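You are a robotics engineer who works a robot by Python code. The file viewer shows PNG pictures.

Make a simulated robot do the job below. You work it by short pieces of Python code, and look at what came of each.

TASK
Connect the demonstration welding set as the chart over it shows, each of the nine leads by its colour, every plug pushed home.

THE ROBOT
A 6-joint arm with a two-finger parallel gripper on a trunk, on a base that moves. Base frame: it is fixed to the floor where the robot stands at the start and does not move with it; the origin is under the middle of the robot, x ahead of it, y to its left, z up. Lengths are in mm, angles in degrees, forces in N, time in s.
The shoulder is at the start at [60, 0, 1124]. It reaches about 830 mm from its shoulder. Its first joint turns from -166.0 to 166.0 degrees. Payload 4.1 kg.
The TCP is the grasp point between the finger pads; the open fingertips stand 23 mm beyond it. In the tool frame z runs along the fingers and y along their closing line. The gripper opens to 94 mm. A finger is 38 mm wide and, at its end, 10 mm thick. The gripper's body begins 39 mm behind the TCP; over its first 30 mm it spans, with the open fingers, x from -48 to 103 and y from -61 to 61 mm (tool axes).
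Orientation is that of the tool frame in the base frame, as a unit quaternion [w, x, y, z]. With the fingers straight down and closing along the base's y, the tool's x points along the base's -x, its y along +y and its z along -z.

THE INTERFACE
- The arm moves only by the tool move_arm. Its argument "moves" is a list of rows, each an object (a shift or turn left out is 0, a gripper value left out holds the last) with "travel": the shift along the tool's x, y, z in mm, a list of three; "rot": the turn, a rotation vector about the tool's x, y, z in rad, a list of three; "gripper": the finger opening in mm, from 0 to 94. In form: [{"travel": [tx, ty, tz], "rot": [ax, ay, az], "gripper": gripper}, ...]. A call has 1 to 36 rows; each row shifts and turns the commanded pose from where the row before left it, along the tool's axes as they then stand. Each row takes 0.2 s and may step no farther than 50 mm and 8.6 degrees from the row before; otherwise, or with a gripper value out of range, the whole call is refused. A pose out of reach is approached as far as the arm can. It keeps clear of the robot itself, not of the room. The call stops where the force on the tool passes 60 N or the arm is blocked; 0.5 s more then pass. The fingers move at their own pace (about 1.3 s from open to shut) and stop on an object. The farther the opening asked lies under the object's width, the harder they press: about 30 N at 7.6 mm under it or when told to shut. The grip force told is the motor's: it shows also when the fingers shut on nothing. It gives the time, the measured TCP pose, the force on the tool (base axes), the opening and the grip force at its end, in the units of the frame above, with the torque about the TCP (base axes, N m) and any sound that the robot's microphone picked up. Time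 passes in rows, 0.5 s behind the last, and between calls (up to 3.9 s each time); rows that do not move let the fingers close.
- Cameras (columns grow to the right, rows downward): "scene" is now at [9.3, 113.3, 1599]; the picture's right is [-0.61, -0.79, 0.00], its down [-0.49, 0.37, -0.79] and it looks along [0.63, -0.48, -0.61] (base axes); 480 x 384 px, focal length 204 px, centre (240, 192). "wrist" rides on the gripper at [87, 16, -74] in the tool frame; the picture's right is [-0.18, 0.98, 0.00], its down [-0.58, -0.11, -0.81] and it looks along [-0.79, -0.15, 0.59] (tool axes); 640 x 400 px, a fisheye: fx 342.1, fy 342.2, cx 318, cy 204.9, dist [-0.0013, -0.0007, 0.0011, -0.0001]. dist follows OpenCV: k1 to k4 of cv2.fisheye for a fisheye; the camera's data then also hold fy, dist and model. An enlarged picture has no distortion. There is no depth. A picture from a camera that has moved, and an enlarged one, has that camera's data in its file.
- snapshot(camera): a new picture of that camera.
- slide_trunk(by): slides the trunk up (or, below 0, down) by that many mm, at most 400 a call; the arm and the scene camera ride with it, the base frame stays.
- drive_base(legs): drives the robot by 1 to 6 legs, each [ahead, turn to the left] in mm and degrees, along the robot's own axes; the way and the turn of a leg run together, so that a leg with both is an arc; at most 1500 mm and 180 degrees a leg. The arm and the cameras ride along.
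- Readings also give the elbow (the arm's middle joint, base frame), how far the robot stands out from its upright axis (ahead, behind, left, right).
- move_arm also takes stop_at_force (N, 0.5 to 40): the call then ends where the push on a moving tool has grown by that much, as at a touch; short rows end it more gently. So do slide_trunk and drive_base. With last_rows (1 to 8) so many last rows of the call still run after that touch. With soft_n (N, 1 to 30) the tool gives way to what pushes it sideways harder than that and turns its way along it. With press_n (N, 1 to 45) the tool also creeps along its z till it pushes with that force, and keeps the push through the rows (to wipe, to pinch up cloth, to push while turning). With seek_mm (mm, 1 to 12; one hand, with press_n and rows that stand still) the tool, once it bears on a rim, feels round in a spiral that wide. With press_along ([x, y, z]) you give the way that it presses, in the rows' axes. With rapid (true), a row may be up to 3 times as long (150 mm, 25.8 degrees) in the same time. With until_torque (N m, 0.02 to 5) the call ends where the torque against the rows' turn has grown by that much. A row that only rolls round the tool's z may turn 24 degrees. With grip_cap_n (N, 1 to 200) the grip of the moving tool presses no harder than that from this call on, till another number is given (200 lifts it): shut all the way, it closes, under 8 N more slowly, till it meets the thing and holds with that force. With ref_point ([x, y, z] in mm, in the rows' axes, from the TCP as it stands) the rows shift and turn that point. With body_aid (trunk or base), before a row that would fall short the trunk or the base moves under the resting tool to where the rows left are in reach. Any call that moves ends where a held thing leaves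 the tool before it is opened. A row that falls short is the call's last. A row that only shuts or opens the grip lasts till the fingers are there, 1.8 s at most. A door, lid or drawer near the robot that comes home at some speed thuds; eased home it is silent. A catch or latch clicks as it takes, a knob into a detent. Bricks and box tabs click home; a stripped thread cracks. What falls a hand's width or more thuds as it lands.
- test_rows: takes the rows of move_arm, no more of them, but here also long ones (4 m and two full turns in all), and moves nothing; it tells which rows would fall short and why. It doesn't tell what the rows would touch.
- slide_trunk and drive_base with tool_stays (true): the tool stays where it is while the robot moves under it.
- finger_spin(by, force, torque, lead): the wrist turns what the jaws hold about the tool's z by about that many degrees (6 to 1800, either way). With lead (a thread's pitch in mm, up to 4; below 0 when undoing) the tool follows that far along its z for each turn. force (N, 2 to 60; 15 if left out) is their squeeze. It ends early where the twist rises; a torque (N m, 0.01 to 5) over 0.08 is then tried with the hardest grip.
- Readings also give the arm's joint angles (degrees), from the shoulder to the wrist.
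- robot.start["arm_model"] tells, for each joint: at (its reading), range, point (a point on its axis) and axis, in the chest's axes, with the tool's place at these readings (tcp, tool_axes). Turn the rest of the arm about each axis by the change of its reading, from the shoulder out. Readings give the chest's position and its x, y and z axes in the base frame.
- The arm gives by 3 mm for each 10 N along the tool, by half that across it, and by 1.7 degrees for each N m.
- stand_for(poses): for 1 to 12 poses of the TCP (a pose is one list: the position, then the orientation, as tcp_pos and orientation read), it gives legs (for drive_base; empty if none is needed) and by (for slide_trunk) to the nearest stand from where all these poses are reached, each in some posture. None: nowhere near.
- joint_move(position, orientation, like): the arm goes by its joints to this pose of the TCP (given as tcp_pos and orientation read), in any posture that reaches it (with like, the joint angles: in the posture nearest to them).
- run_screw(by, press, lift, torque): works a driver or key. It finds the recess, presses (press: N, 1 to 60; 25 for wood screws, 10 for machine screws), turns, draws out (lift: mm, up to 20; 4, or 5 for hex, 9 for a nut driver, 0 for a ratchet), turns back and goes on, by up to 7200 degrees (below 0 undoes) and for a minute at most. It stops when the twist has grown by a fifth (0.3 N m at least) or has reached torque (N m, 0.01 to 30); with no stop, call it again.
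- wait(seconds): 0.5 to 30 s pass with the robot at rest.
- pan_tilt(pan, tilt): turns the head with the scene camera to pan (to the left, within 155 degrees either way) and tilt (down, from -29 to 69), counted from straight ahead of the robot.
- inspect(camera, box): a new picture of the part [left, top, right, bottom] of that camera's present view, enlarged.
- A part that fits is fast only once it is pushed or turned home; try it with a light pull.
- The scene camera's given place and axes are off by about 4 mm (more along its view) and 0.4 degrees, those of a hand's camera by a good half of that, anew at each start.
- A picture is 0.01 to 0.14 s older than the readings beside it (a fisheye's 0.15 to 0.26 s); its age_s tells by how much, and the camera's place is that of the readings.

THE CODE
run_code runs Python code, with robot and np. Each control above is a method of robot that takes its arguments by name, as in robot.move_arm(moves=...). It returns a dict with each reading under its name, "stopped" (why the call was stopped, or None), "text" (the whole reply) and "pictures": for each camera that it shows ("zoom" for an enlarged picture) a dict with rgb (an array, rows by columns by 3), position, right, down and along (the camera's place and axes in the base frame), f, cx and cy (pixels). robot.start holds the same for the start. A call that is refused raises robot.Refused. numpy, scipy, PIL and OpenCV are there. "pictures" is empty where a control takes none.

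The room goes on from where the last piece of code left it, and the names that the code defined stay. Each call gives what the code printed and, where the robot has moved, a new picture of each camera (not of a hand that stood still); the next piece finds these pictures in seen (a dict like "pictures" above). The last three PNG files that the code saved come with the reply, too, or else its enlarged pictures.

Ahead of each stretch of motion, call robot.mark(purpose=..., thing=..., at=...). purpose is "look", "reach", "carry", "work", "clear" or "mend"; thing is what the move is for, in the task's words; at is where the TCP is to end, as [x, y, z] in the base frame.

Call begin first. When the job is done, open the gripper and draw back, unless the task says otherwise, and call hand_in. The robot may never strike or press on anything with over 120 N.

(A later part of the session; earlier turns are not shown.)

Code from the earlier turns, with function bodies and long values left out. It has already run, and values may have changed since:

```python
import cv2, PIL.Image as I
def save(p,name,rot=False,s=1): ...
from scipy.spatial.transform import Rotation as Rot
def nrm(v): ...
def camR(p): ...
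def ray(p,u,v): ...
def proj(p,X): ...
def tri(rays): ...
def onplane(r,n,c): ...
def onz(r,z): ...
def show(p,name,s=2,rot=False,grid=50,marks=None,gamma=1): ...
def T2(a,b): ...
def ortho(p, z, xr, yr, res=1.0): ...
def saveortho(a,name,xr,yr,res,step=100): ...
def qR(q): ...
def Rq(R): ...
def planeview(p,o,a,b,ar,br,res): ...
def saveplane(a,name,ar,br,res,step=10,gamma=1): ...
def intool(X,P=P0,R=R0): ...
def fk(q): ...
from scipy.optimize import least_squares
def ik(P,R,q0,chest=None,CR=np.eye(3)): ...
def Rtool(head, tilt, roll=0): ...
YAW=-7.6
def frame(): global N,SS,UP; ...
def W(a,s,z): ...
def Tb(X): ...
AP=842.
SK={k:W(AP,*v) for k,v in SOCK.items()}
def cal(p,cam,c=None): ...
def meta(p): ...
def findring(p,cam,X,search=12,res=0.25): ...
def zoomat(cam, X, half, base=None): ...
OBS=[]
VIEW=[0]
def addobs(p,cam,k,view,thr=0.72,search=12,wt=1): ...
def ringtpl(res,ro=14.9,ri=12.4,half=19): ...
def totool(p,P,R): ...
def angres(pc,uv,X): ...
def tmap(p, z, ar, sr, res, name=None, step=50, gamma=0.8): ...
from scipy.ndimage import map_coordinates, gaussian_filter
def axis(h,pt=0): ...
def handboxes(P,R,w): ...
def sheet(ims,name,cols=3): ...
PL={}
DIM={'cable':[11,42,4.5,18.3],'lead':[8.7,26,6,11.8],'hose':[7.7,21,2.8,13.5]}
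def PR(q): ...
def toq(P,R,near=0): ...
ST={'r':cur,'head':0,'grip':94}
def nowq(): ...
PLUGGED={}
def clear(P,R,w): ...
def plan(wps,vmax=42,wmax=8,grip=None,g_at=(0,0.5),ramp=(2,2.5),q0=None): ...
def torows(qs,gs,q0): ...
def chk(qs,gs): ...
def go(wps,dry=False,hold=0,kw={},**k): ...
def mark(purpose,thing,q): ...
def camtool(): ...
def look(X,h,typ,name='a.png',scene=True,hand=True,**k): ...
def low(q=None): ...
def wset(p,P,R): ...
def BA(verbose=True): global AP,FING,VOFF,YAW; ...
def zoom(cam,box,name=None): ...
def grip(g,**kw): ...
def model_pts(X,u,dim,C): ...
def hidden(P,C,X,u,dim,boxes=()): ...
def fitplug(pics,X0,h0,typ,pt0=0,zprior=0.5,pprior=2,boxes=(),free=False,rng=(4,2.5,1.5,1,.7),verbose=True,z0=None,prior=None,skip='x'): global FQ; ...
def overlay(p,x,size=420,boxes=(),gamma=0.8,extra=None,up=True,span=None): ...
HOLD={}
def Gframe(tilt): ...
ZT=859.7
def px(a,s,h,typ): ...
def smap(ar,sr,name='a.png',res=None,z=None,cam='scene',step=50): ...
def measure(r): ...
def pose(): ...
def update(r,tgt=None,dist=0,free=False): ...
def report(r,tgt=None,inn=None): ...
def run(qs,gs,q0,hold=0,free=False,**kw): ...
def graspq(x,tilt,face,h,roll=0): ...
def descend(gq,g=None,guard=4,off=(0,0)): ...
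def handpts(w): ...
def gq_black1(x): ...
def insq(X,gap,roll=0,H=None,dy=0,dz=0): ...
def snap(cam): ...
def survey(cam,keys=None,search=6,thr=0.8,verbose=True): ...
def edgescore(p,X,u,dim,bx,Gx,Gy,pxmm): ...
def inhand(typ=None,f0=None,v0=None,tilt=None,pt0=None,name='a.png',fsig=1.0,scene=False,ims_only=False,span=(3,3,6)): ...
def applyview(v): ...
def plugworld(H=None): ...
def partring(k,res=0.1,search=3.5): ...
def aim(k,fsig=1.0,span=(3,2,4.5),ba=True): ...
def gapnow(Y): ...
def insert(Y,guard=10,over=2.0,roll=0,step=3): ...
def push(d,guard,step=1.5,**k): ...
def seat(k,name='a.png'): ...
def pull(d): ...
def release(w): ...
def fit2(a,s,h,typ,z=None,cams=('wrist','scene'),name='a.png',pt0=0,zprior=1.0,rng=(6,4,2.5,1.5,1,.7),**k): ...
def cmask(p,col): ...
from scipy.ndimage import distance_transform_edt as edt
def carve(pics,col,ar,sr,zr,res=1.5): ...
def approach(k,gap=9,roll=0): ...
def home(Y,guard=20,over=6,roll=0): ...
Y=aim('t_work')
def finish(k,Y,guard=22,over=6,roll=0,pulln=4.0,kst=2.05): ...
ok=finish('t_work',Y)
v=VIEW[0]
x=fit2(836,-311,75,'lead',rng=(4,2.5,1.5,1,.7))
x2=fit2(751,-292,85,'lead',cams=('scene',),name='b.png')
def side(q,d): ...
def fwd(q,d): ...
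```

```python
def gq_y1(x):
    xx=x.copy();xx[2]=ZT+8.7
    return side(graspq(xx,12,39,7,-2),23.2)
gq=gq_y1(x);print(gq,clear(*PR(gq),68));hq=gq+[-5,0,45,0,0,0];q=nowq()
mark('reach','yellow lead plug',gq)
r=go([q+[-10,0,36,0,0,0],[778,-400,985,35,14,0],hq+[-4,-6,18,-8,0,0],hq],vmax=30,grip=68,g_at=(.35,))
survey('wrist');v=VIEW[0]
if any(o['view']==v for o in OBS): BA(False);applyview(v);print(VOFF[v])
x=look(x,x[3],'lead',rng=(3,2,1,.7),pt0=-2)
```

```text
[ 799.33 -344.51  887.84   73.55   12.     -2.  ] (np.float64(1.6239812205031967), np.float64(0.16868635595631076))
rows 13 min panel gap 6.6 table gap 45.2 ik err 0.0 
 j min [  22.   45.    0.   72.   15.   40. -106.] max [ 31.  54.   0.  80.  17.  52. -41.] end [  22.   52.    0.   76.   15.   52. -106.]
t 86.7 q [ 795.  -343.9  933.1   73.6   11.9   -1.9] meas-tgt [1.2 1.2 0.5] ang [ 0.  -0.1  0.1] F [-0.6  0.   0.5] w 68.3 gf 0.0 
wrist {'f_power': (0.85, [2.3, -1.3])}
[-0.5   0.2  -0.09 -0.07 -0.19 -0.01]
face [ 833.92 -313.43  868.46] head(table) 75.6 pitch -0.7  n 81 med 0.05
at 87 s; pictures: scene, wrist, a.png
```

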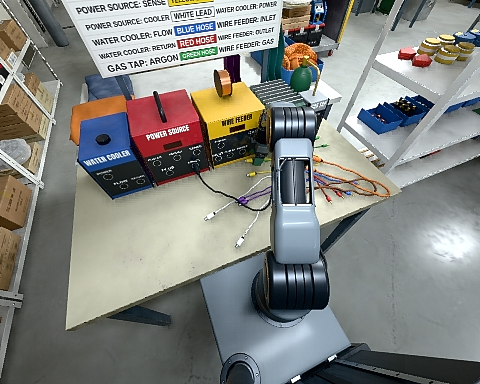

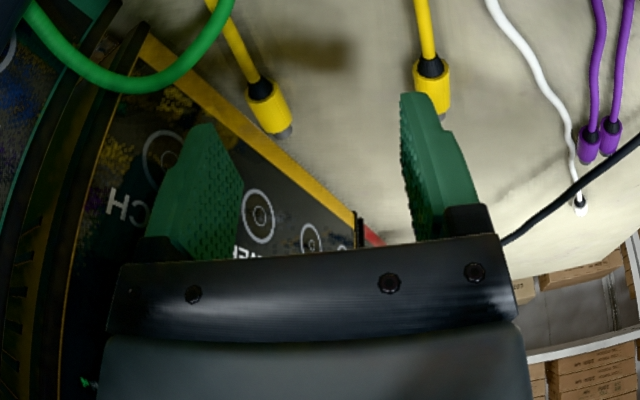

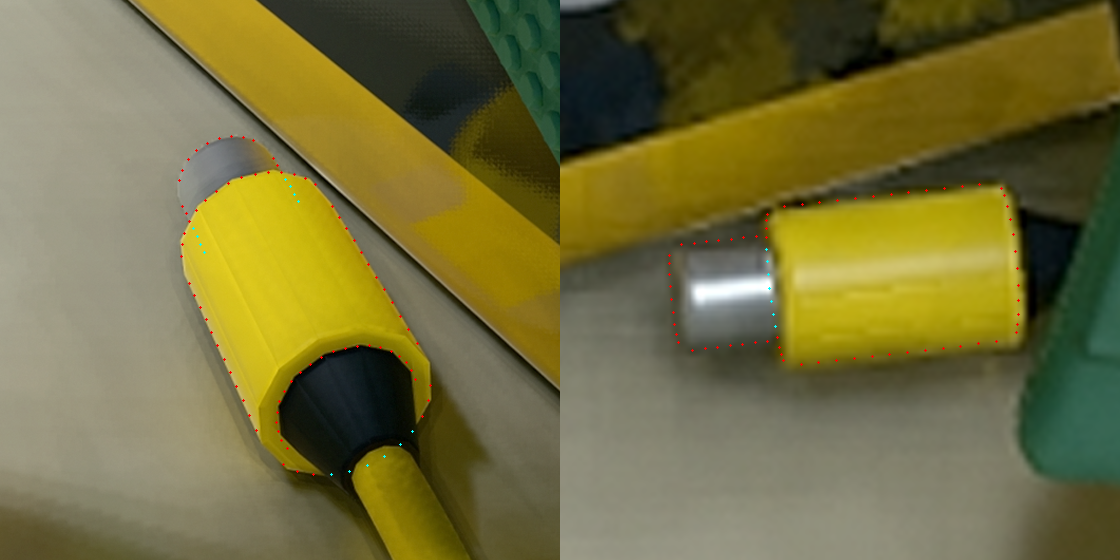

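```python
xx=x.copy();xx[2]=ZT+8.7
gq=side(graspq(xx,12,40.5,6.8,-2.5),23.6);print(gq,clear(*PR(gq),68.3))
q0=nowq();dz=q0[2]-gq[2]
qs=[]
for i,h in enumerate(list(np.arange(dz-4,5,-5))+[2.5,1,0]):
    q=q0+(gq-q0)*min(1,(i+1)/5);q[2]=gq[2]+h;qs.append(q)
r=run(qs,[68]*len(qs),q0,stop_at_force=4)
p=zoom('wrist',[150,60,480,260]);show(p,'a.png',1.3,rot=True,gamma=.7)
```

```text
[ 800.16 -346.57  888.03   75.6    12.     -2.5 ] (np.float64(1.0974661348923291), np.float64(-0.019323858936104443))
t 89.2 q [ 799.9 -346.6  887.8   75.6   12.1   -2.4] meas-tgt [-0.7 -0.1 -0.6] ang [-0.   0.1  0.1] F [ 0.2  0.1 -0.1] w 68.3 gf 0.1
at 89 s; pictures: scene, wrist, a.png
```

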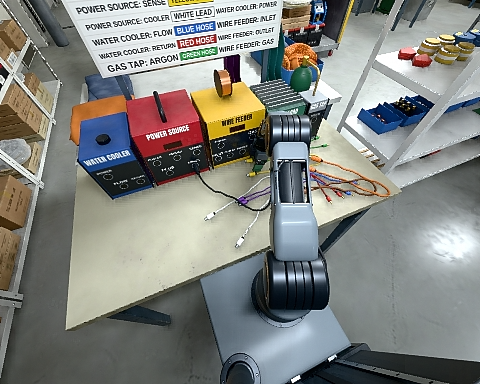

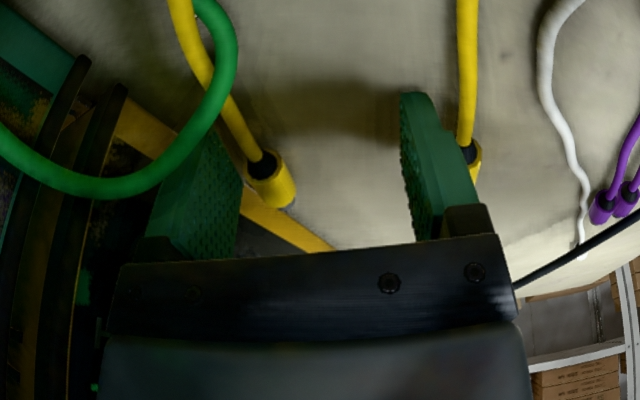

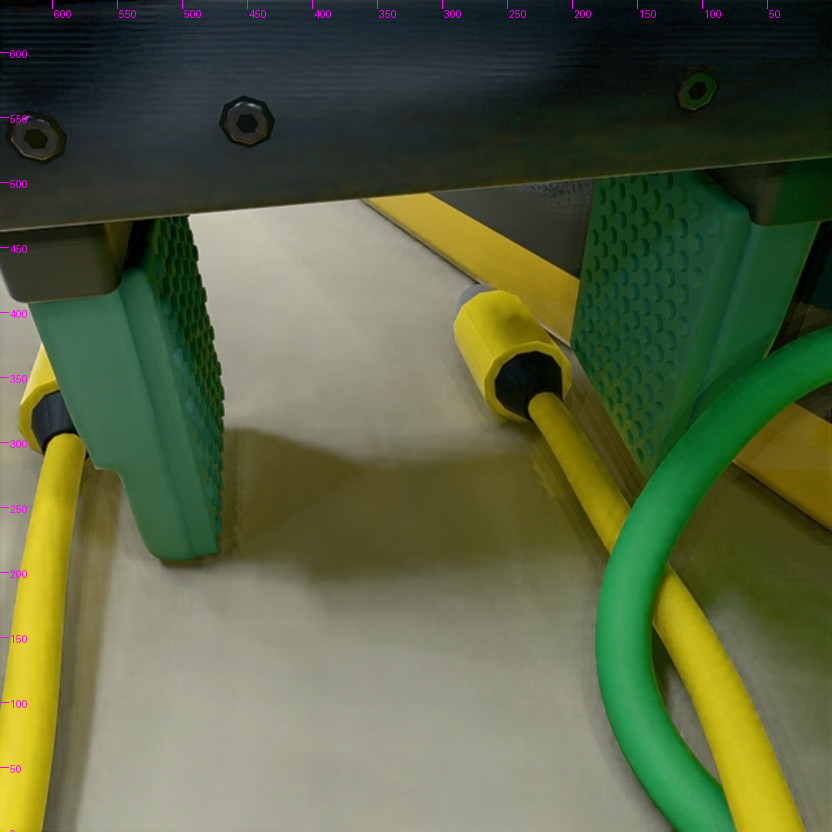

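```python
q0=nowq();e=side(q0,7)+[0,0,-.6,0,0,2.0]
mark('work','yellow lead plug, drawn away from the panel',e)
r=run([q0+(e-q0)*f for f in (.25,.55,.8,1,1)],[24]*5,q0)
X=pose()[0]+axis(75.6+YAW)*41;t=Tb(X)
x=fit2(t[0],t[1],75,'lead',cams=('wrist',),rng=(6,4,2.5,1.5,1,.7))
print(Gframe(12)@intool(x[:3],*pose()),clear(*pose(),24))
```

```text
t 90.2 q [ 793.3 -344.7  887.1   75.6   12.2   -0.4] meas-tgt [ 0.6  0.5 -0.2] ang [-0.   0.1 -0. ] F [ 0.4 -0.   0.3] w 24.0 gf 0.1 
face [ 802.41 -309.53  868.41] head(table) 86.3 pitch 0.5  n 59 med 0.07
[ 36.27   0.06 -18.82] (np.float64(6.4434957273758755), np.float64(0.7708651555097958))
at 90 s; pictures: scene, wrist, a.png
```

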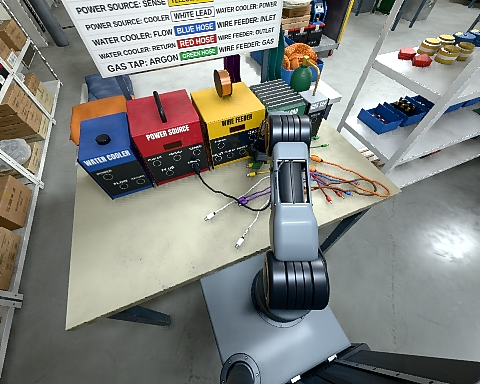

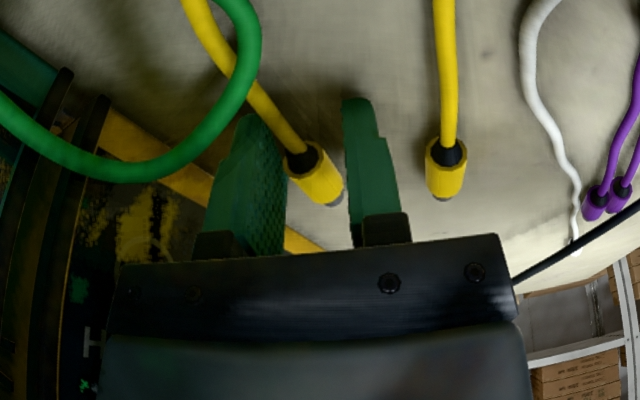

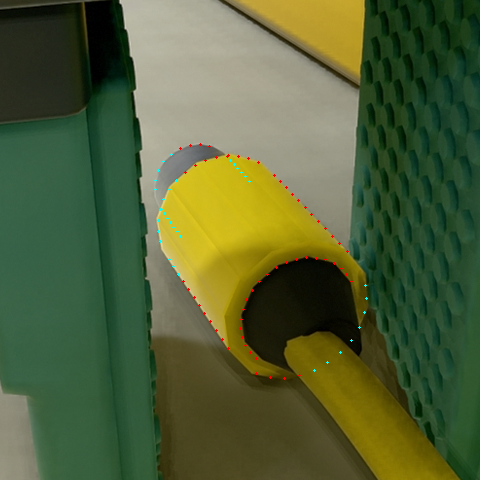

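```python
xx=x.copy();xx[2]=ZT+8.7;xr=xx[:3]-axis(xx[3])*20
xx[3]=81+YAW;xx[:3]=xr+axis(xx[3])*20
gq=graspq(xx,13,37.4,8.7,0);q0=nowq();print(gq,clear(*PR(gq),24))
mark('reach','yellow lead plug',gq)
r=run([q0+(gq-q0)*f for f in (.5,.85,1)],[24]*3,q0)
r=grip(0);HOLD.clear();inhand('lead',37.4,-18,13,0,fsig=2.5)
```

```text
[ 798.39 -346.67  886.38   81.     13.      0.  ] (np.float64(1.7588227029734753), np.float64(1.1368683772161603e-13))
t 91.1 q [ 798.  -346.3  886.4   81.    13.     0. ] meas-tgt [-1.3  1.3  0. ] ang [-0. -0.  0.] F [ 0.3 -0.2  0. ] w 24.0 gf 0.1 
t 91.8 q [ 798.  -346.3  886.4   81.    13.     0. ]  F [-0.3 -0.5 -0.1] w 16.4 gf 29.6 
    mean force: [0.11, 0.08, -0.01]
in hand: face f 37.31 y 0.02 v -18.43 pitch 0.9 score 0.86
at 92 s; pictures: scene, wrist, a.png
```

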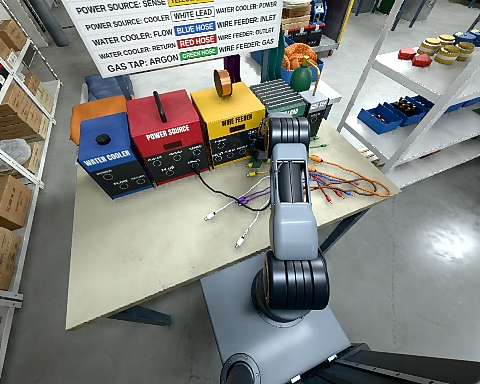

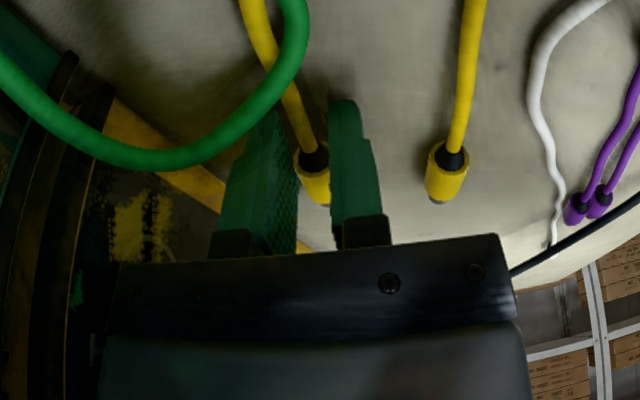

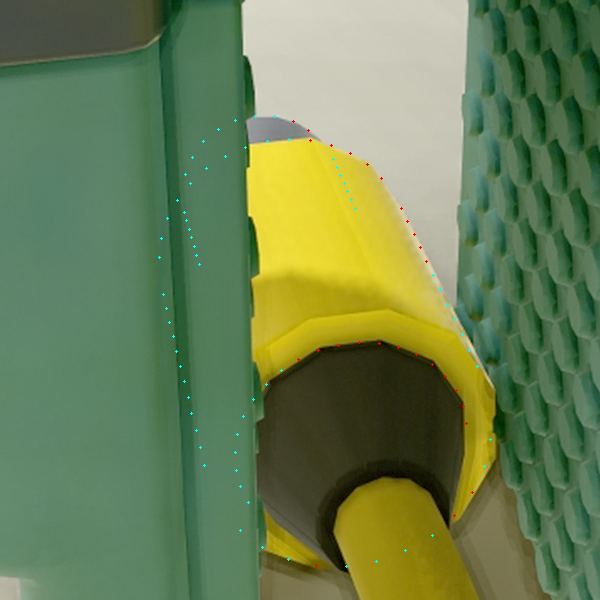

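```python
q=nowq()
mark('carry','yellow lead plug to TEST LOAD SENSE',insq(SK['t_sense'],0))
r=go([q+[-8,20,14,0,0,0],[765,-285,950,72,13,0],[750,-300,1040,50,13,0]],vmax=24)
print(r['torque']);inhand(span=(2,2,6),fsig=1)
p=zoom('scene',[190,120,400,260]);show(p,'b.png',2.3)
```

```text
rows 10 min panel gap 4.2 table gap 3.5 ik err 0.0 
 j min [  18.   31.    0.   71.   16.   48. -113.] max [ 22.  59.   0.  94.  17.  54. -79.] end [ 19.  31.   0.  94.  16.  52. -79.]
t 94.2 q [ 749.8 -300.1 1040.    50.    13.1   -0. ] meas-tgt [-0.6 -0.3  0. ] ang [ 0.   0.1 -0. ] F [-0.2 -0.7 -1.1] w 16.4 gf 30.3 
[-0.01, -0.04, 0.1]
in hand: face f 36.93 y -0.17 v -18.16 pitch 0.9 score 0.87
at 94 s; pictures: scene, wrist, a.png, b.png
```

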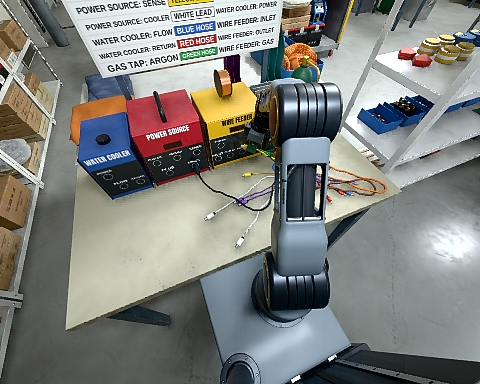

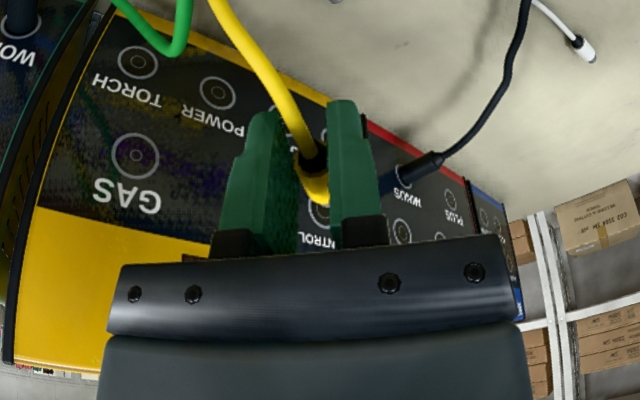

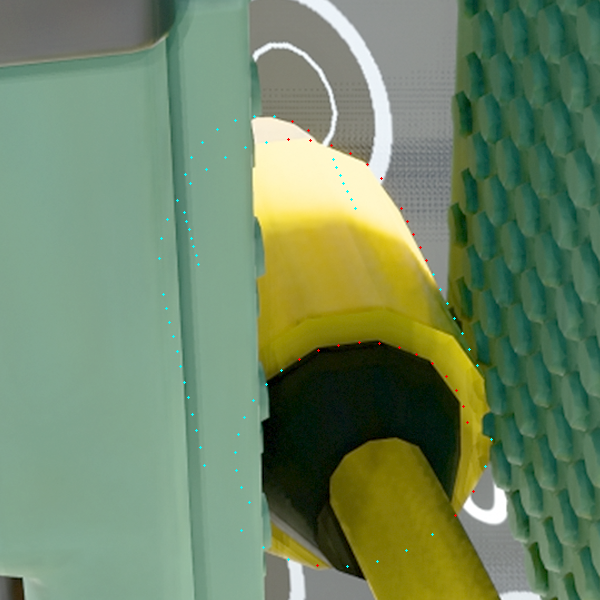

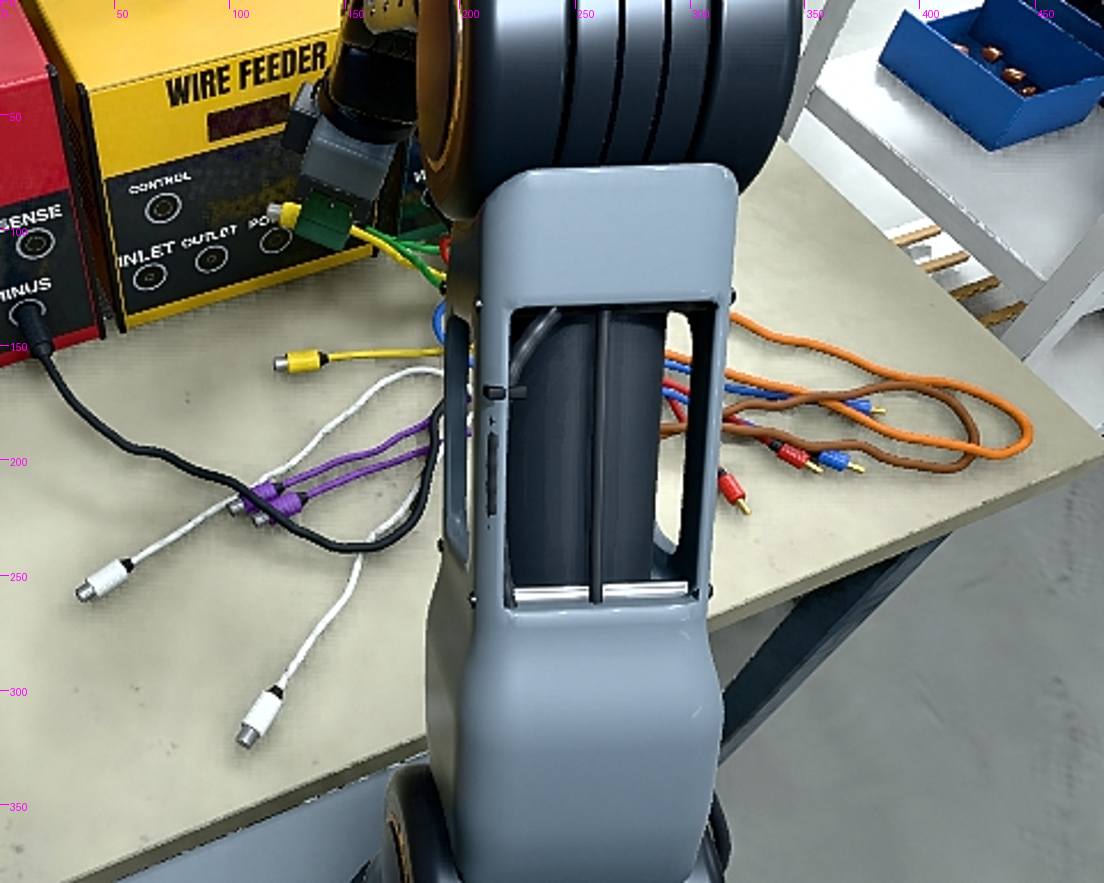

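```python
so=insq(SK['t_sense'],11.5+13)
r=go([[752,-400,1035,22,13,0],so],vmax=24)
print(r['torque']);Y=aim('t_sense',span=(2,3,9))
p=zoom('scene',[190,120,400,260]);show(p,'b.png',2.3)
```

```text
rows 10 min panel gap 24.5 table gap 119.9 ik err 0.0 
 j min [ 20.  31.   0.  69.   8.  50. -78.] max [ 31.  48.   0.  94.  16.  52. -36.] end [ 31.  48.   0.  69.   8.  52. -36.]
t 96.6 q [ 790.4 -466.1 1006.1   -0.    12.    -0.1] meas-tgt [1.2 1.1 0. ] ang [-0.  -0.1 -0.1] F [ 0.2  0.7 -0.4] w 16.4 gf 30.1 
[0.01, -0.01, -0.03]
wrist {'f_outlet': (0.97, [-2.2, 0.1]), 'f_power': (0.96, [-1.4, 0.1]), 'f_torch': (0.96, [-0.7, 0.2]), 'f_gas': (0.94, [-0.5, -0.3]), 't_torch': (0.89, [-0.5, 0.4]), 'g_argon': (0.89, [-1.0, 0.8])}
in hand: face f 37.10 y 0.07 v -18.36 pitch 0.7 score 0.89
ring fit 0.96 shift (right,down,scale) [ 0.06 -0.06  1.  ] | tip - hole (a,s,z) [-12.53   0.62  -0.49] axis [ 0.2 -0.4] AP 851.1
at 97 s; pictures: scene, wrist, a.png, b.png
```

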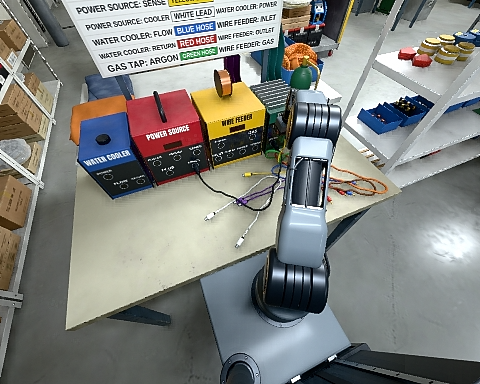

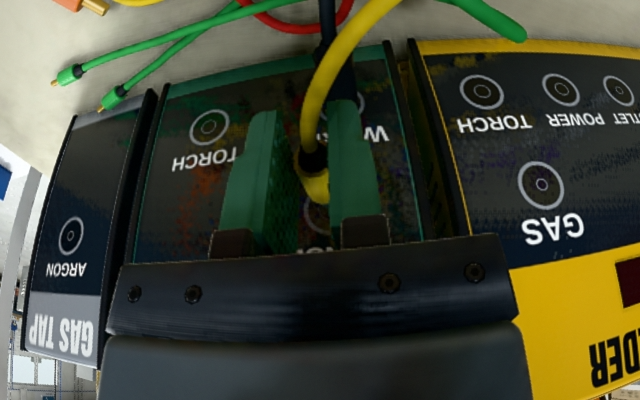

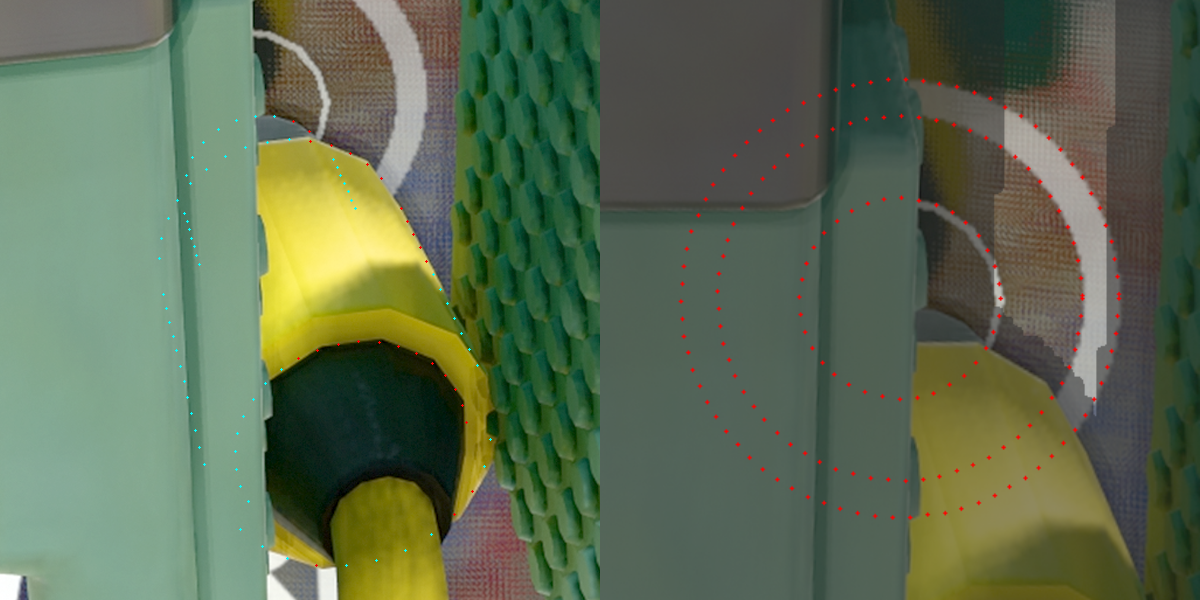

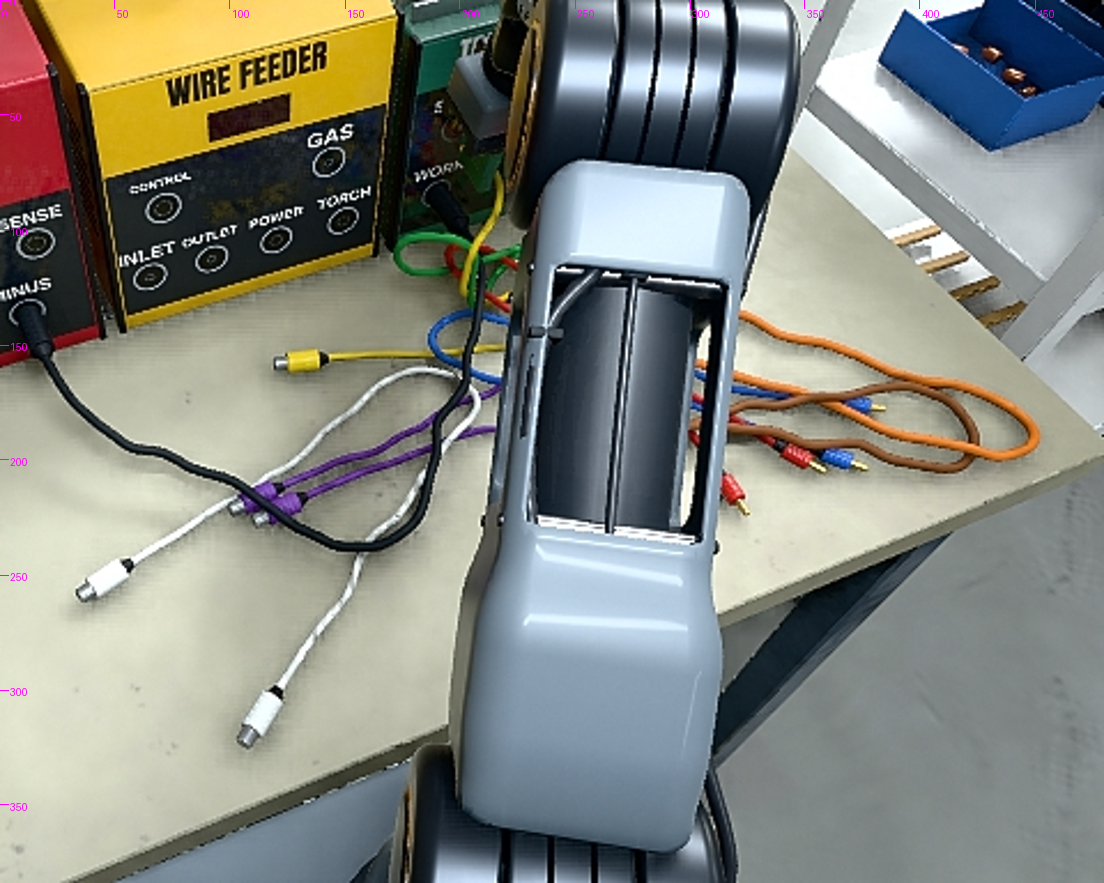

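```python
BIAS=[0]
def insq(X,gap,roll=0,H=None,dy=0,dz=0):
    H=H or HOLD;RG_=Gframe(H['tilt'])
    Rp=RG_.T@Rot.from_euler('Y',-H.get('pt',0),degrees=True).as_matrix();l=DIM[H['typ']][3]*.6
    Xp=RG_.T@np.array([H['f'],H.get('y',0),H['v']])+Rp[:,0]*l
    Rw=Rot.from_euler('ZXY',[YAW,roll,-BIAS[0]],degrees=True).as_matrix();Rt=Rw@Rp.T
    return toq(X-N*(gap-l)+SS*dy+UP*dz-Rt@Xp,Rt,0)
def setbias(want=1.8):
    for b in np.arange(0,3.1,.25):
        BIAS[0]=b;c=clear(*PR(insq(W(AP,0,1000),0)),ST['r']['width'])[0]
        if c>=want: break
    print('bias',b,'hand to panel at home %.1f'%c)
setbias()
mark('work','yellow lead plug into TEST LOAD SENSE',insq(Y,0))
ok=finish('t_sense',Y,guard=20,over=5.5);print(ok)
inhand(span=(3,2,6),fsig=2)
```

```text
bias 1.25 hand to panel at home 2.1
t 98.8 q [ 813.5 -466.2 1006.2   -0.2   13.    -0.2] meas-tgt [0. 0. 0.] ang [-0.2 -0.6 -0.2] F [-11.    1.1   0.9] w 16.4 gf 30.0 
    heard: snap
gap [ 0.52 -0.27 -0.51] torque [0.01, 0.21, -0.01]
t 99.8 q [ 813.9 -466.1 1005.1   -0.3   13.7   -0.4] meas-tgt [0. 0. 0.] ang [-0.1  0.7 -0.3] F [ 2.3 -1.   1.9] w 16.4 gf 29.8 
    mean force: [1.63, -1.42, 1.8]
pull 1.8 N, moved 0.4 gap [-0.1  -0.24  0.21]
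True
in hand: face f 36.66 y 0.04 v -18.04 pitch 0.5 score 0.88
at 100 s; pictures: scene, wrist, a.png
```

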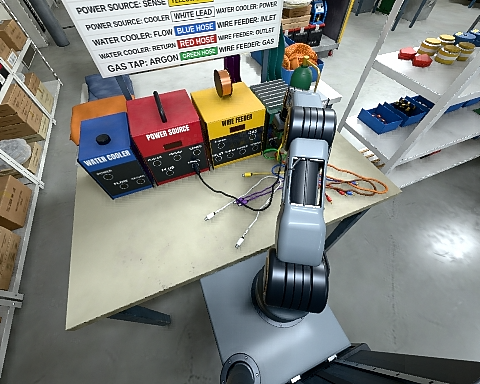

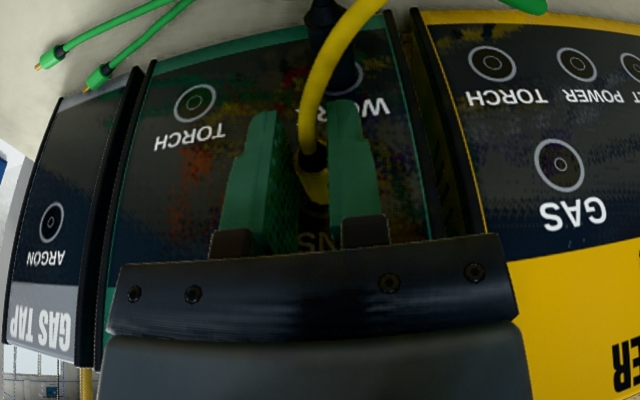

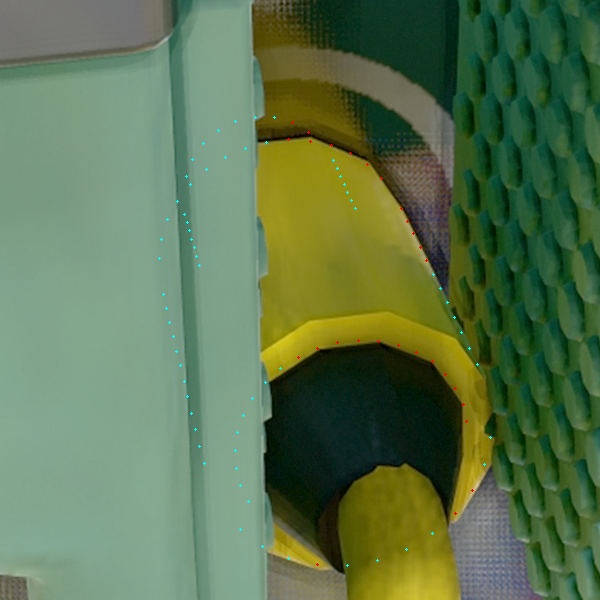

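```python
mark('clear','yellow lead plug',nowq()+[-20,0,50,0,0,0]);r=release(30)
x=fit2(750.3,-290.3,80.4,'lead',cams=('scene',),name='b.png',rng=(4,2.5,1.5,1,.7))
gq=graspq(x,13,38,8.7);hq=gq+[0,0,40,0,0,0];q=nowq()
mark('reach','second yellow lead plug',gq)
r=go([q+[-10,0,32,0,0,0],[765,-375,1030,40,13,0],hq+[0,0,35,-6,0,0],hq],vmax=30)
x=look(x,x[3],'lead',rng=(3,2,1,.7))
p=zoom('scene',[190,120,400,260]);show(p,'b.png',2.3)
```

```text
t 100.9 q [ 814.2 -467.  1004.7    0.1   13.8   -0.3] meas-tgt [0. 0. 0.] ang [0.4 0.1 0.1] F [ 0.5 -0.5  0.6] w 30.1 gf 0.0 
face [ 750.64 -288.08  868.37] head(table) 90.4 pitch 0.0  n 35 med 0.07
rows 15 min panel gap 3.9 table gap 40.0 ik err 0.0 
 j min [  22.   37.    0.   63.    8.   52. -122.] max [ 31.  51.   0.  87.  16.  56. -35.] end [  22.   48.    0.   85.   15.   52. -122.]
t 104.3 q [ 750.4 -325.5  927.6   90.4   13.     0.2] meas-tgt [-0.8  1.   2.2] ang [0.  0.  0.2] F [-0.2  0.5 -0.3] w 30.1 gf 0.0 
face [ 752.25 -283.18  868.41] head(table) 87.0 pitch 2.3  n 49 med 0.28
at 104 s; pictures: scene, wrist, a.png, b.png
```

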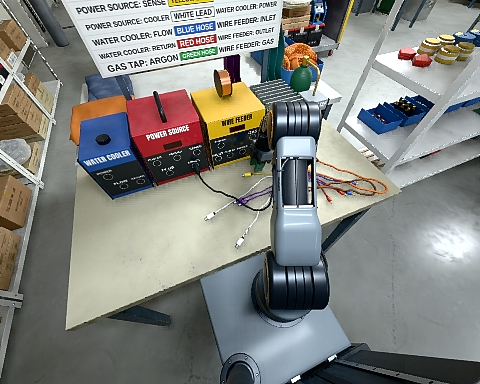

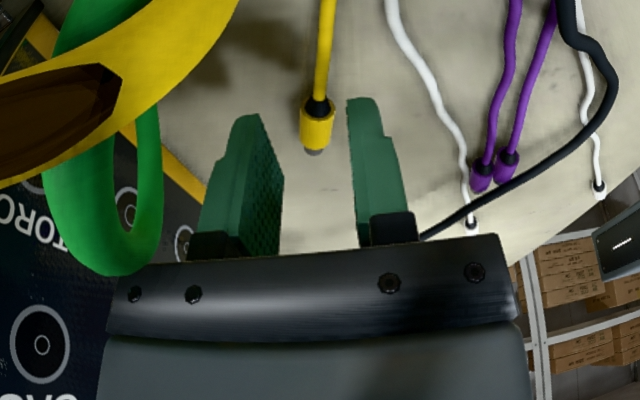

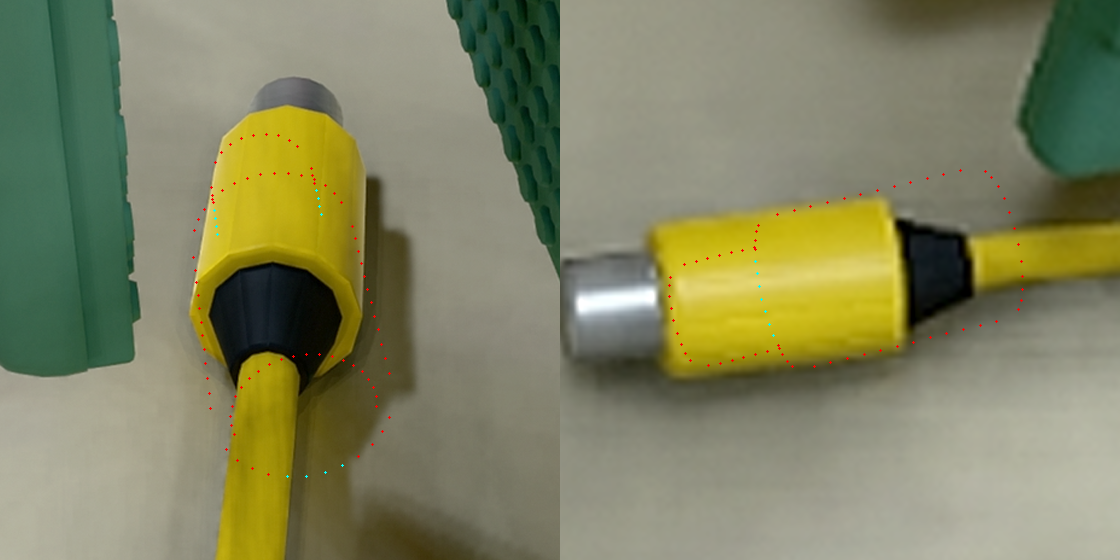

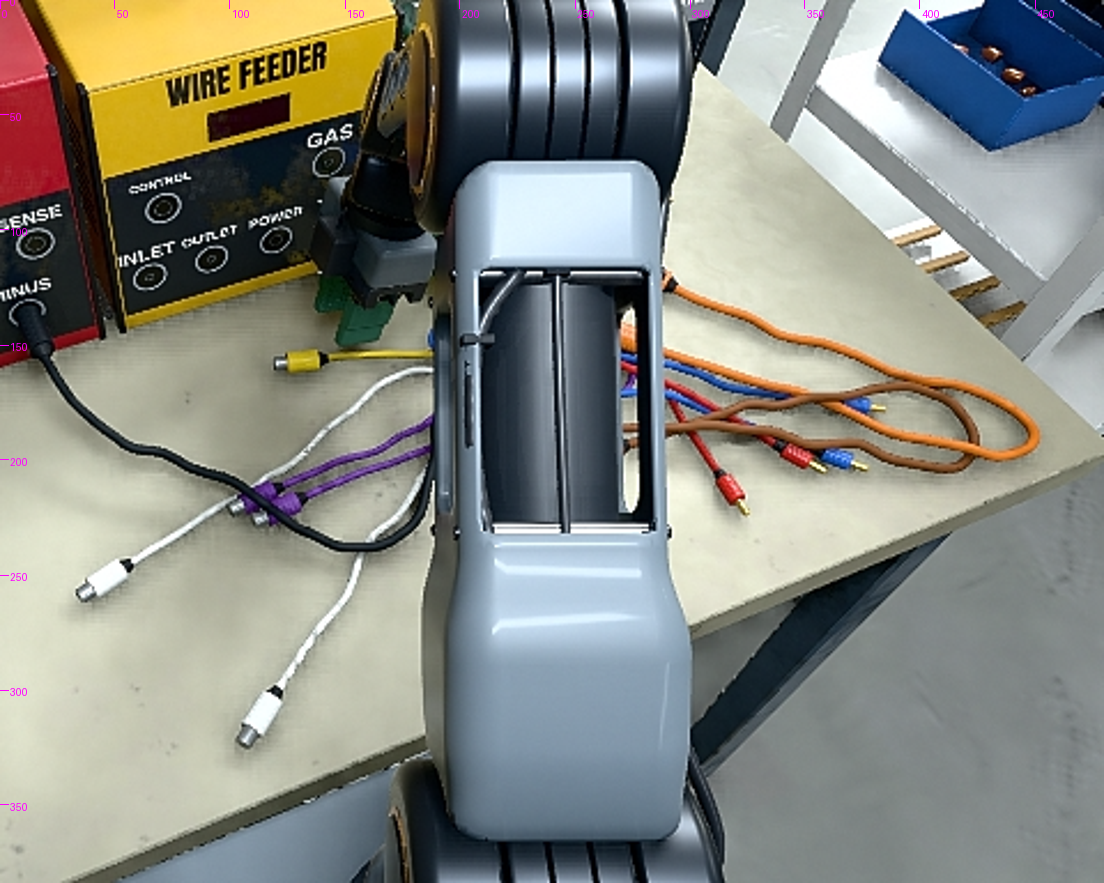

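```python
def coarse(p,col,a,s,h,typ,z=None,ra=25,rh=24):
    R_,L,_,_=DIM[typ];z=z or ZT+R_
    hsv=cv2.cvtColor(p['rgb'],cv2.COLOR_RGB2HSV).astype(int);H,S_,V=hsv[...,0]*2,hsv[...,1],hsv[...,2]
    m={'white':(S_<28)&(V>np.percentile(V,60)+8),'brown':(H>8)&(H<35)&(S_>95)&(V<200),'yellow':(H>42)&(H<64)&(S_>150)}.get(col)
    m=(cmask(p,col) if m is None else m);d=edt(m)*1.-edt(~m);best=(-1e9,)
    A,S2=np.meshgrid(np.arange(-ra,ra+.1,1.5),np.arange(-ra,ra+.1,1.5));C=W(a,s,z)-axis(h+YAW)*L/2+A.ravel()[:,None]*N+S2.ravel()[:,None]*SS
    for hh in h+np.arange(-rh,rh+.1,4):
        u=axis(hh+YAW);sc_=0
        for f in np.linspace(-L/2+R_*.3,L/2-R_*.3,5):
            uv=proj(p,C+u*f);pm=p['f']/np.linalg.norm(C[0]-p['position']);sc_=sc_+np.clip(map_coordinates(d,[uv[:,1],uv[:,0]],order=1,cval=-99)/pm,-5,R_)
        j=np.argmax(sc_)
        if sc_[j]>best[0]: best=(sc_[j],Tb(C[j]+u*L/2),hh)
    return best[1][0],best[1][1],best[2]
def find(col,a,s,h,typ,cams=('wrist','scene'),z=None,ra=25,rh=24,**k):
    p=cal(zoomat(cams[0],W(a,s,z or ZT+9)-axis(h+YAW)*DIM[typ][1]/2,ra+DIM[typ][1]*.6+5,snap(cams[0])),cams[0])
    a,s,h=coarse(p,col,a,s,h,typ,z,ra,rh);print('coarse %.1f %.1f %.0f'%(a,s,h),end=' ')
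    return fit2(a,s,h,typ,z=z,cams=cams,rng=k.pop('rng',(4,2.5,1.5,1,.7)),**k)
x=find('yellow',752,-272,82,'lead',cams=('scene','wrist'))
```

```text
coarse 750.4 -270.2 78 face [ 754.51 -270.49  867.56] head(table) 81.4 pitch -0.9  n 121 med 0.16
at 104 s; pictures: a.png
```

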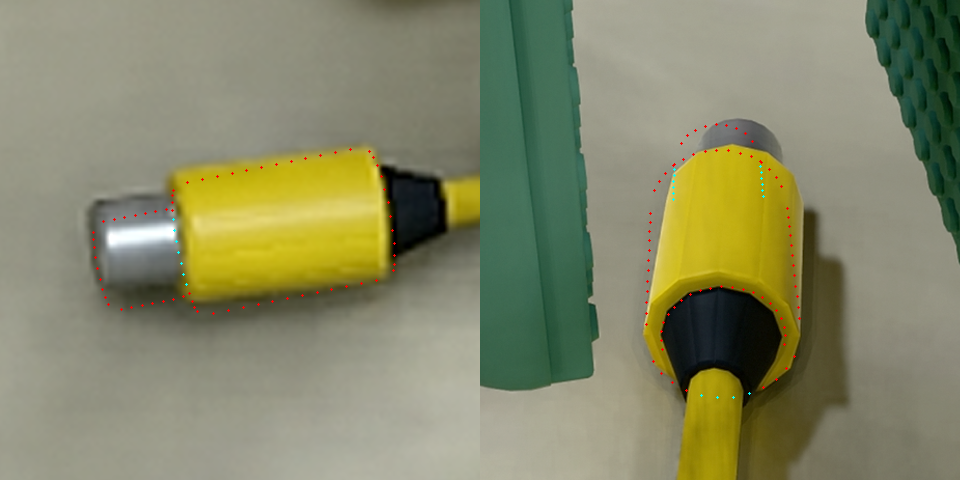

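```python
LW=[.5]
def fitplug(pics,X0,h0,typ,pt0=0,zprior=0.5,pprior=2,boxes=(),free=False,rng=(4,2.5,1.5,1,.7),verbose=True,z0=None,prior=None,skip='x'):
    dim0=np.array(DIM[typ],float);X0=np.array(X0[:3],float);x=np.r_[X0,h0,pt0,dim0];z0=ZT+dim0[0]*.98 if z0 is None else z0
    labs=[]
    for p in pics:
        lab=cv2.cvtColor(p['rgb'],cv2.COLOR_RGB2LAB).astype(np.float32)
        pxmm=p['f']/np.linalg.norm(X0-p['position'])
        labs.append((gaussian_filter(lab,(max(1,pxmm*.12),max(1,pxmm*.12),0)),pxmm))
    for rg in rng:
        M=[]
        for p,(lab,pxmm) in zip(pics,labs):
            u=axis(x[3],x[4]);P,Tn,tag=model_pts(x[:3],u,x[5:],p['position'])
            ok=~hidden(P,p['position'],x[:3],u,x[5:],boxes)&~np.isin(tag,list(skip))
            uv=proj(p,P);tn=proj(p,P+Tn*.1)-uv;tn/=np.linalg.norm(tn,axis=1)[:,None];nn=np.c_[-tn[:,1],tn[:,0]]
            ds=np.arange(-rg,rg+.01,0.05)*pxmm;H,Wd=lab.shape[:2]
            ok&=(uv[:,0]>3)&(uv[:,0]<Wd-3)&(uv[:,1]>3)&(uv[:,1]<H-3)
            S_=[]
            for o in(-.4,0,.4):
                Q=uv[:,None]+nn[:,None]*ds[None,:,None]+tn[:,None]*o*pxmm
                S_.append(np.stack([map_coordinates(lab[...,c],[Q[...,1]-.5,Q[...,0]-.5],order=1,mode='nearest') for c in range(3)],-1))
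            S_=np.mean(S_,0);S_[...,0]*=np.where(np.isin(tag,['t','p']),.35,LW[0])[:,None]
            G=np.linalg.norm(np.gradient(S_,axis=1),axis=2)/0.05
            j=np.argmax(G*np.exp(-.5*(ds/pxmm/(rg*.9))**2),1);g=G[np.arange(len(j)),j]
            ok&=g>6
            M.append((p,ok,uv+nn*ds[j][:,None],nn,pxmm,np.minimum(g/25,1)**.5*min(1,(pxmm/6)**.5)))
        nm=sum(m[1].sum() for m in M)
        def f(y):
            res=[]
            for p,ok,tg,nn,pxmm,w_ in M:
                P,_,_=model_pts(y[:3],axis(y[3],y[4]),y[5:],p['position'])
                e=(((proj(p,P)-tg)*nn).sum(1)/pxmm*w_/0.3)[ok];res.append(np.sign(e)*np.sqrt(2*(np.sqrt(1+e*e)-1)))
            res.append([(y[2]-z0)/zprior*2,(y[4]-pt0)/pprior*2]);res.append((y[5:]-dim0)/(3 if free else .01));res.append((y[:3]-X0)/30)
            if prior: res.append(prior(y))
            return np.concatenate(res)
        s=least_squares(f,x);x=s.x
    global FQ;FQ=(int(nm),float(np.median(np.abs(s.fun[:nm]))*.3) if nm else 9)
    if verbose: print('face',Tb(x[:3]),'head(table) %.1f pitch %.1f'%(x[3]-YAW,x[4]),x[5:] if free else '','n %d med %.2f'%FQ)
    return x
LW[0]=.12
x=fit2(756,-270,79,'lead',cams=('wrist',),rng=(3,3,2,1.5,1,.7))
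sheet([overlay(cal(zoomat(c,x[:3],40,snap(c)),c),x,480) for c in('wrist','scene')],'a.png')
```

```text
face [ 756.55 -270.82  868.31] head(table) 76.3 pitch 0.7  n 81 med 0.05
at 104 s; pictures: a.png
```

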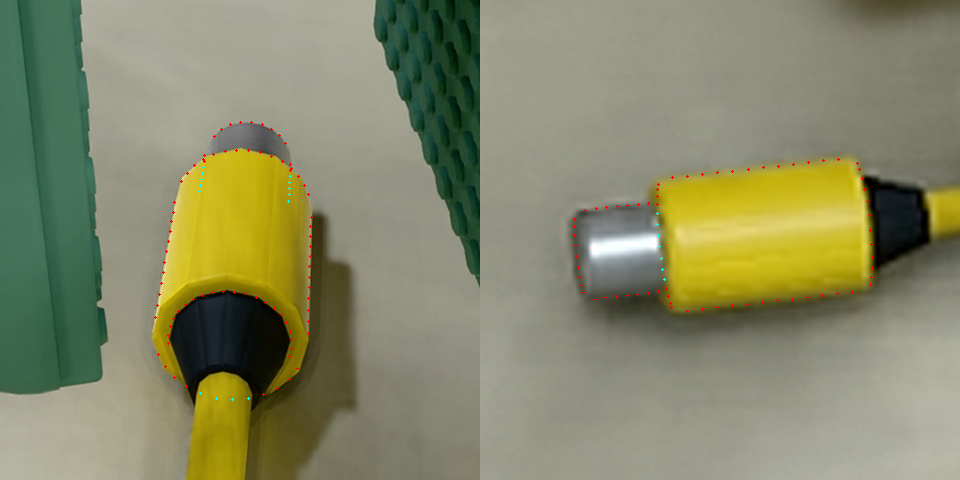

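```python
def pick(x,typ,tilt,face,h,roll=0,w=None,guard=5,z=None):
    xx=x.copy();xx[2]=z or ZT+DIM[typ][0]*.98
    gq=graspq(xx,tilt,face,h,roll);r=descend(gq,w,guard=guard)
    if not r['stopped'] or nowq()[2]<gq[2]+2:
        r=grip(0);HOLD.clear();t=np.radians(tilt);inhand(typ,face,-(23*np.cos(t)+19*np.sin(t)-h),tilt,0,fsig=2.5);return True
    return False
ok=pick(x,'lead',14,37,8.9,w=28)
```

```text
t 106.7 q [ 747.9 -306.5  886.7   76.3   13.9    0. ] meas-tgt [0.1 0.6 0.8] ang [-0.  -0.1  0. ] F [-0.3 -0.   3.7] w 27.7 gf 0.0 
t 107.5 q [ 747.9 -306.5  886.7   76.3   13.9    0. ]  F [-2.8  1.5  5.6] w 16.6 gf 30.3 
    mean force: [-1.09, 0.45, 5.0]
in hand: face f 37.29 y 0.01 v -17.88 pitch 1.1 score 0.87
at 108 s; pictures: scene, wrist, a.png
```

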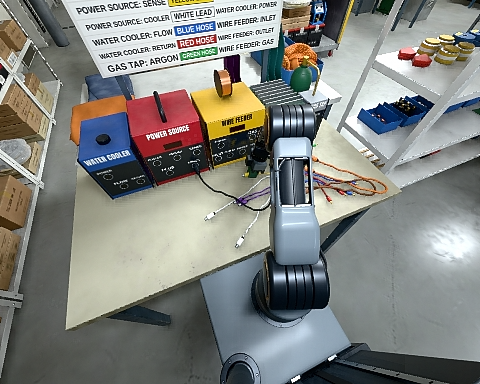

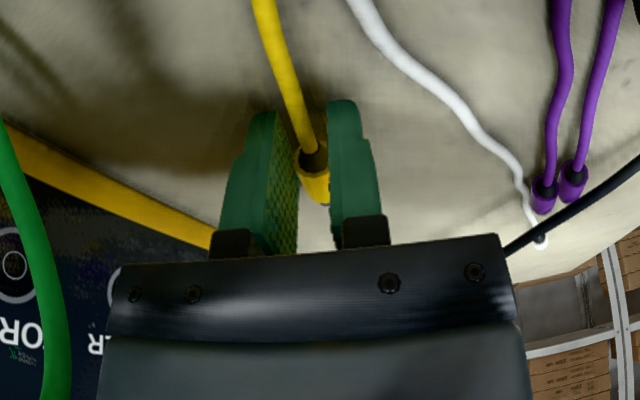

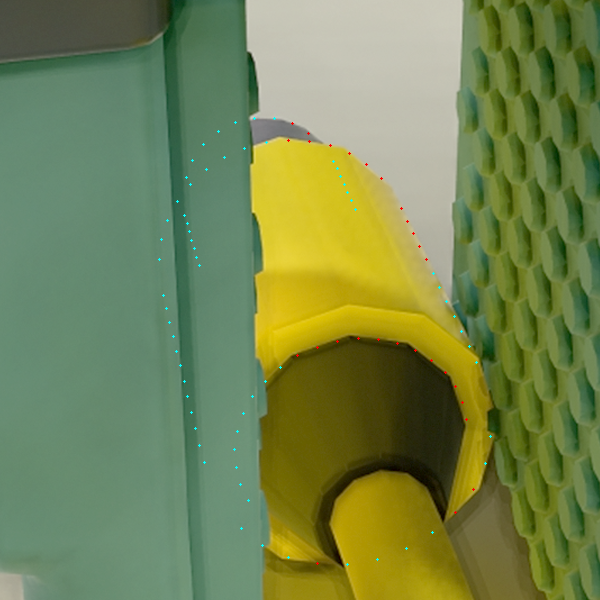

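```python
BIAS[0]=0;q=nowq()
mark('carry','yellow lead plug to POWER SOURCE SENSE',insq(SK['p_sense'],0))
r=go([q+[0,14,28,0,0,0],[752,-170,985,48,14,0]],vmax=24)
print(r['torque'])
if np.linalg.norm(r['ft_force'])<3.5:
    r=go([[765,-115,1008,15,13.5,0],insq(SK['p_sense'],11.5+13)],vmax=20);print(r['torque'])
    Y=aim('p_sense',span=(2,3,9))
p=zoom('scene',[190,120,400,260]);show(p,'b.png',2.3)
```

```text
rows 10 min panel gap 50.5 table gap 6.3 ik err 0.0 
 j min [   4.   32.    0.   90.   18.   38. -112.] max [ 21.  50.   0. 103.  20.  45. -66.] end [  4.  32.   0. 103.  18.  38. -66.]
t 110.0 q [ 752.4 -169.8  984.5   47.9   14.1   -0.1] meas-tgt [ 1.   0.4 -1.2] ang [-0.1  0.1 -0.1] F [-0.3 -1.1 -0.3] w 16.6 gf 29.9 
[0.05, -0.03, 0.04]
rows 8 min panel gap 25.5 table gap 100.5 ik err 0.0 
 j min [ -8.  29.   0.  94.  -3.  35. -63.] max [  4.  34.   0. 104.  18.  39.  10.] end [-8. 34.  0. 94. -3. 39. 10.]
t 112.3 q [ 789.6  -96.4 1005.7   -0.    12.9   -0. ] meas-tgt [-0.2  0.5 -0.8] ang [-0.  0. -0.] F [-0.1 -0.2 -0.1] w 16.7 gf 30.1 
[-0.01, -0.01, 0.08]
wrist {'p_cooler': (0.94, [-0.6, 1.3]), 'p_feeder': (0.93, [0.0, 1.1]), 'p_plus': (0.94, [-0.4, 1.6]), 'f_inlet': (0.92, [-0.0, 0.6]), 'f_outlet': (0.9, [-0.5, 0.3]), 'f_power': (0.88, [-1.3, 0.0]), 'f_torch': (0.86, [-2.2, -0.2]), 'f_control': (0.88, [-0.2, 0.7]), 'f_gas': (0.81, [-2.0, 0.5])}
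in hand: face f 37.18 y 0.04 v -17.87 pitch 0.5 score 0.89
ring fit 0.90 shift (right,down,scale) [0.16 0.07 1.  ] | tip - hole (a,s,z) [-13.25   0.04  -1.17] axis [ 0.2 -0.7] AP 851.1
at 112 s; pictures: scene, wrist, a.png, b.png
```

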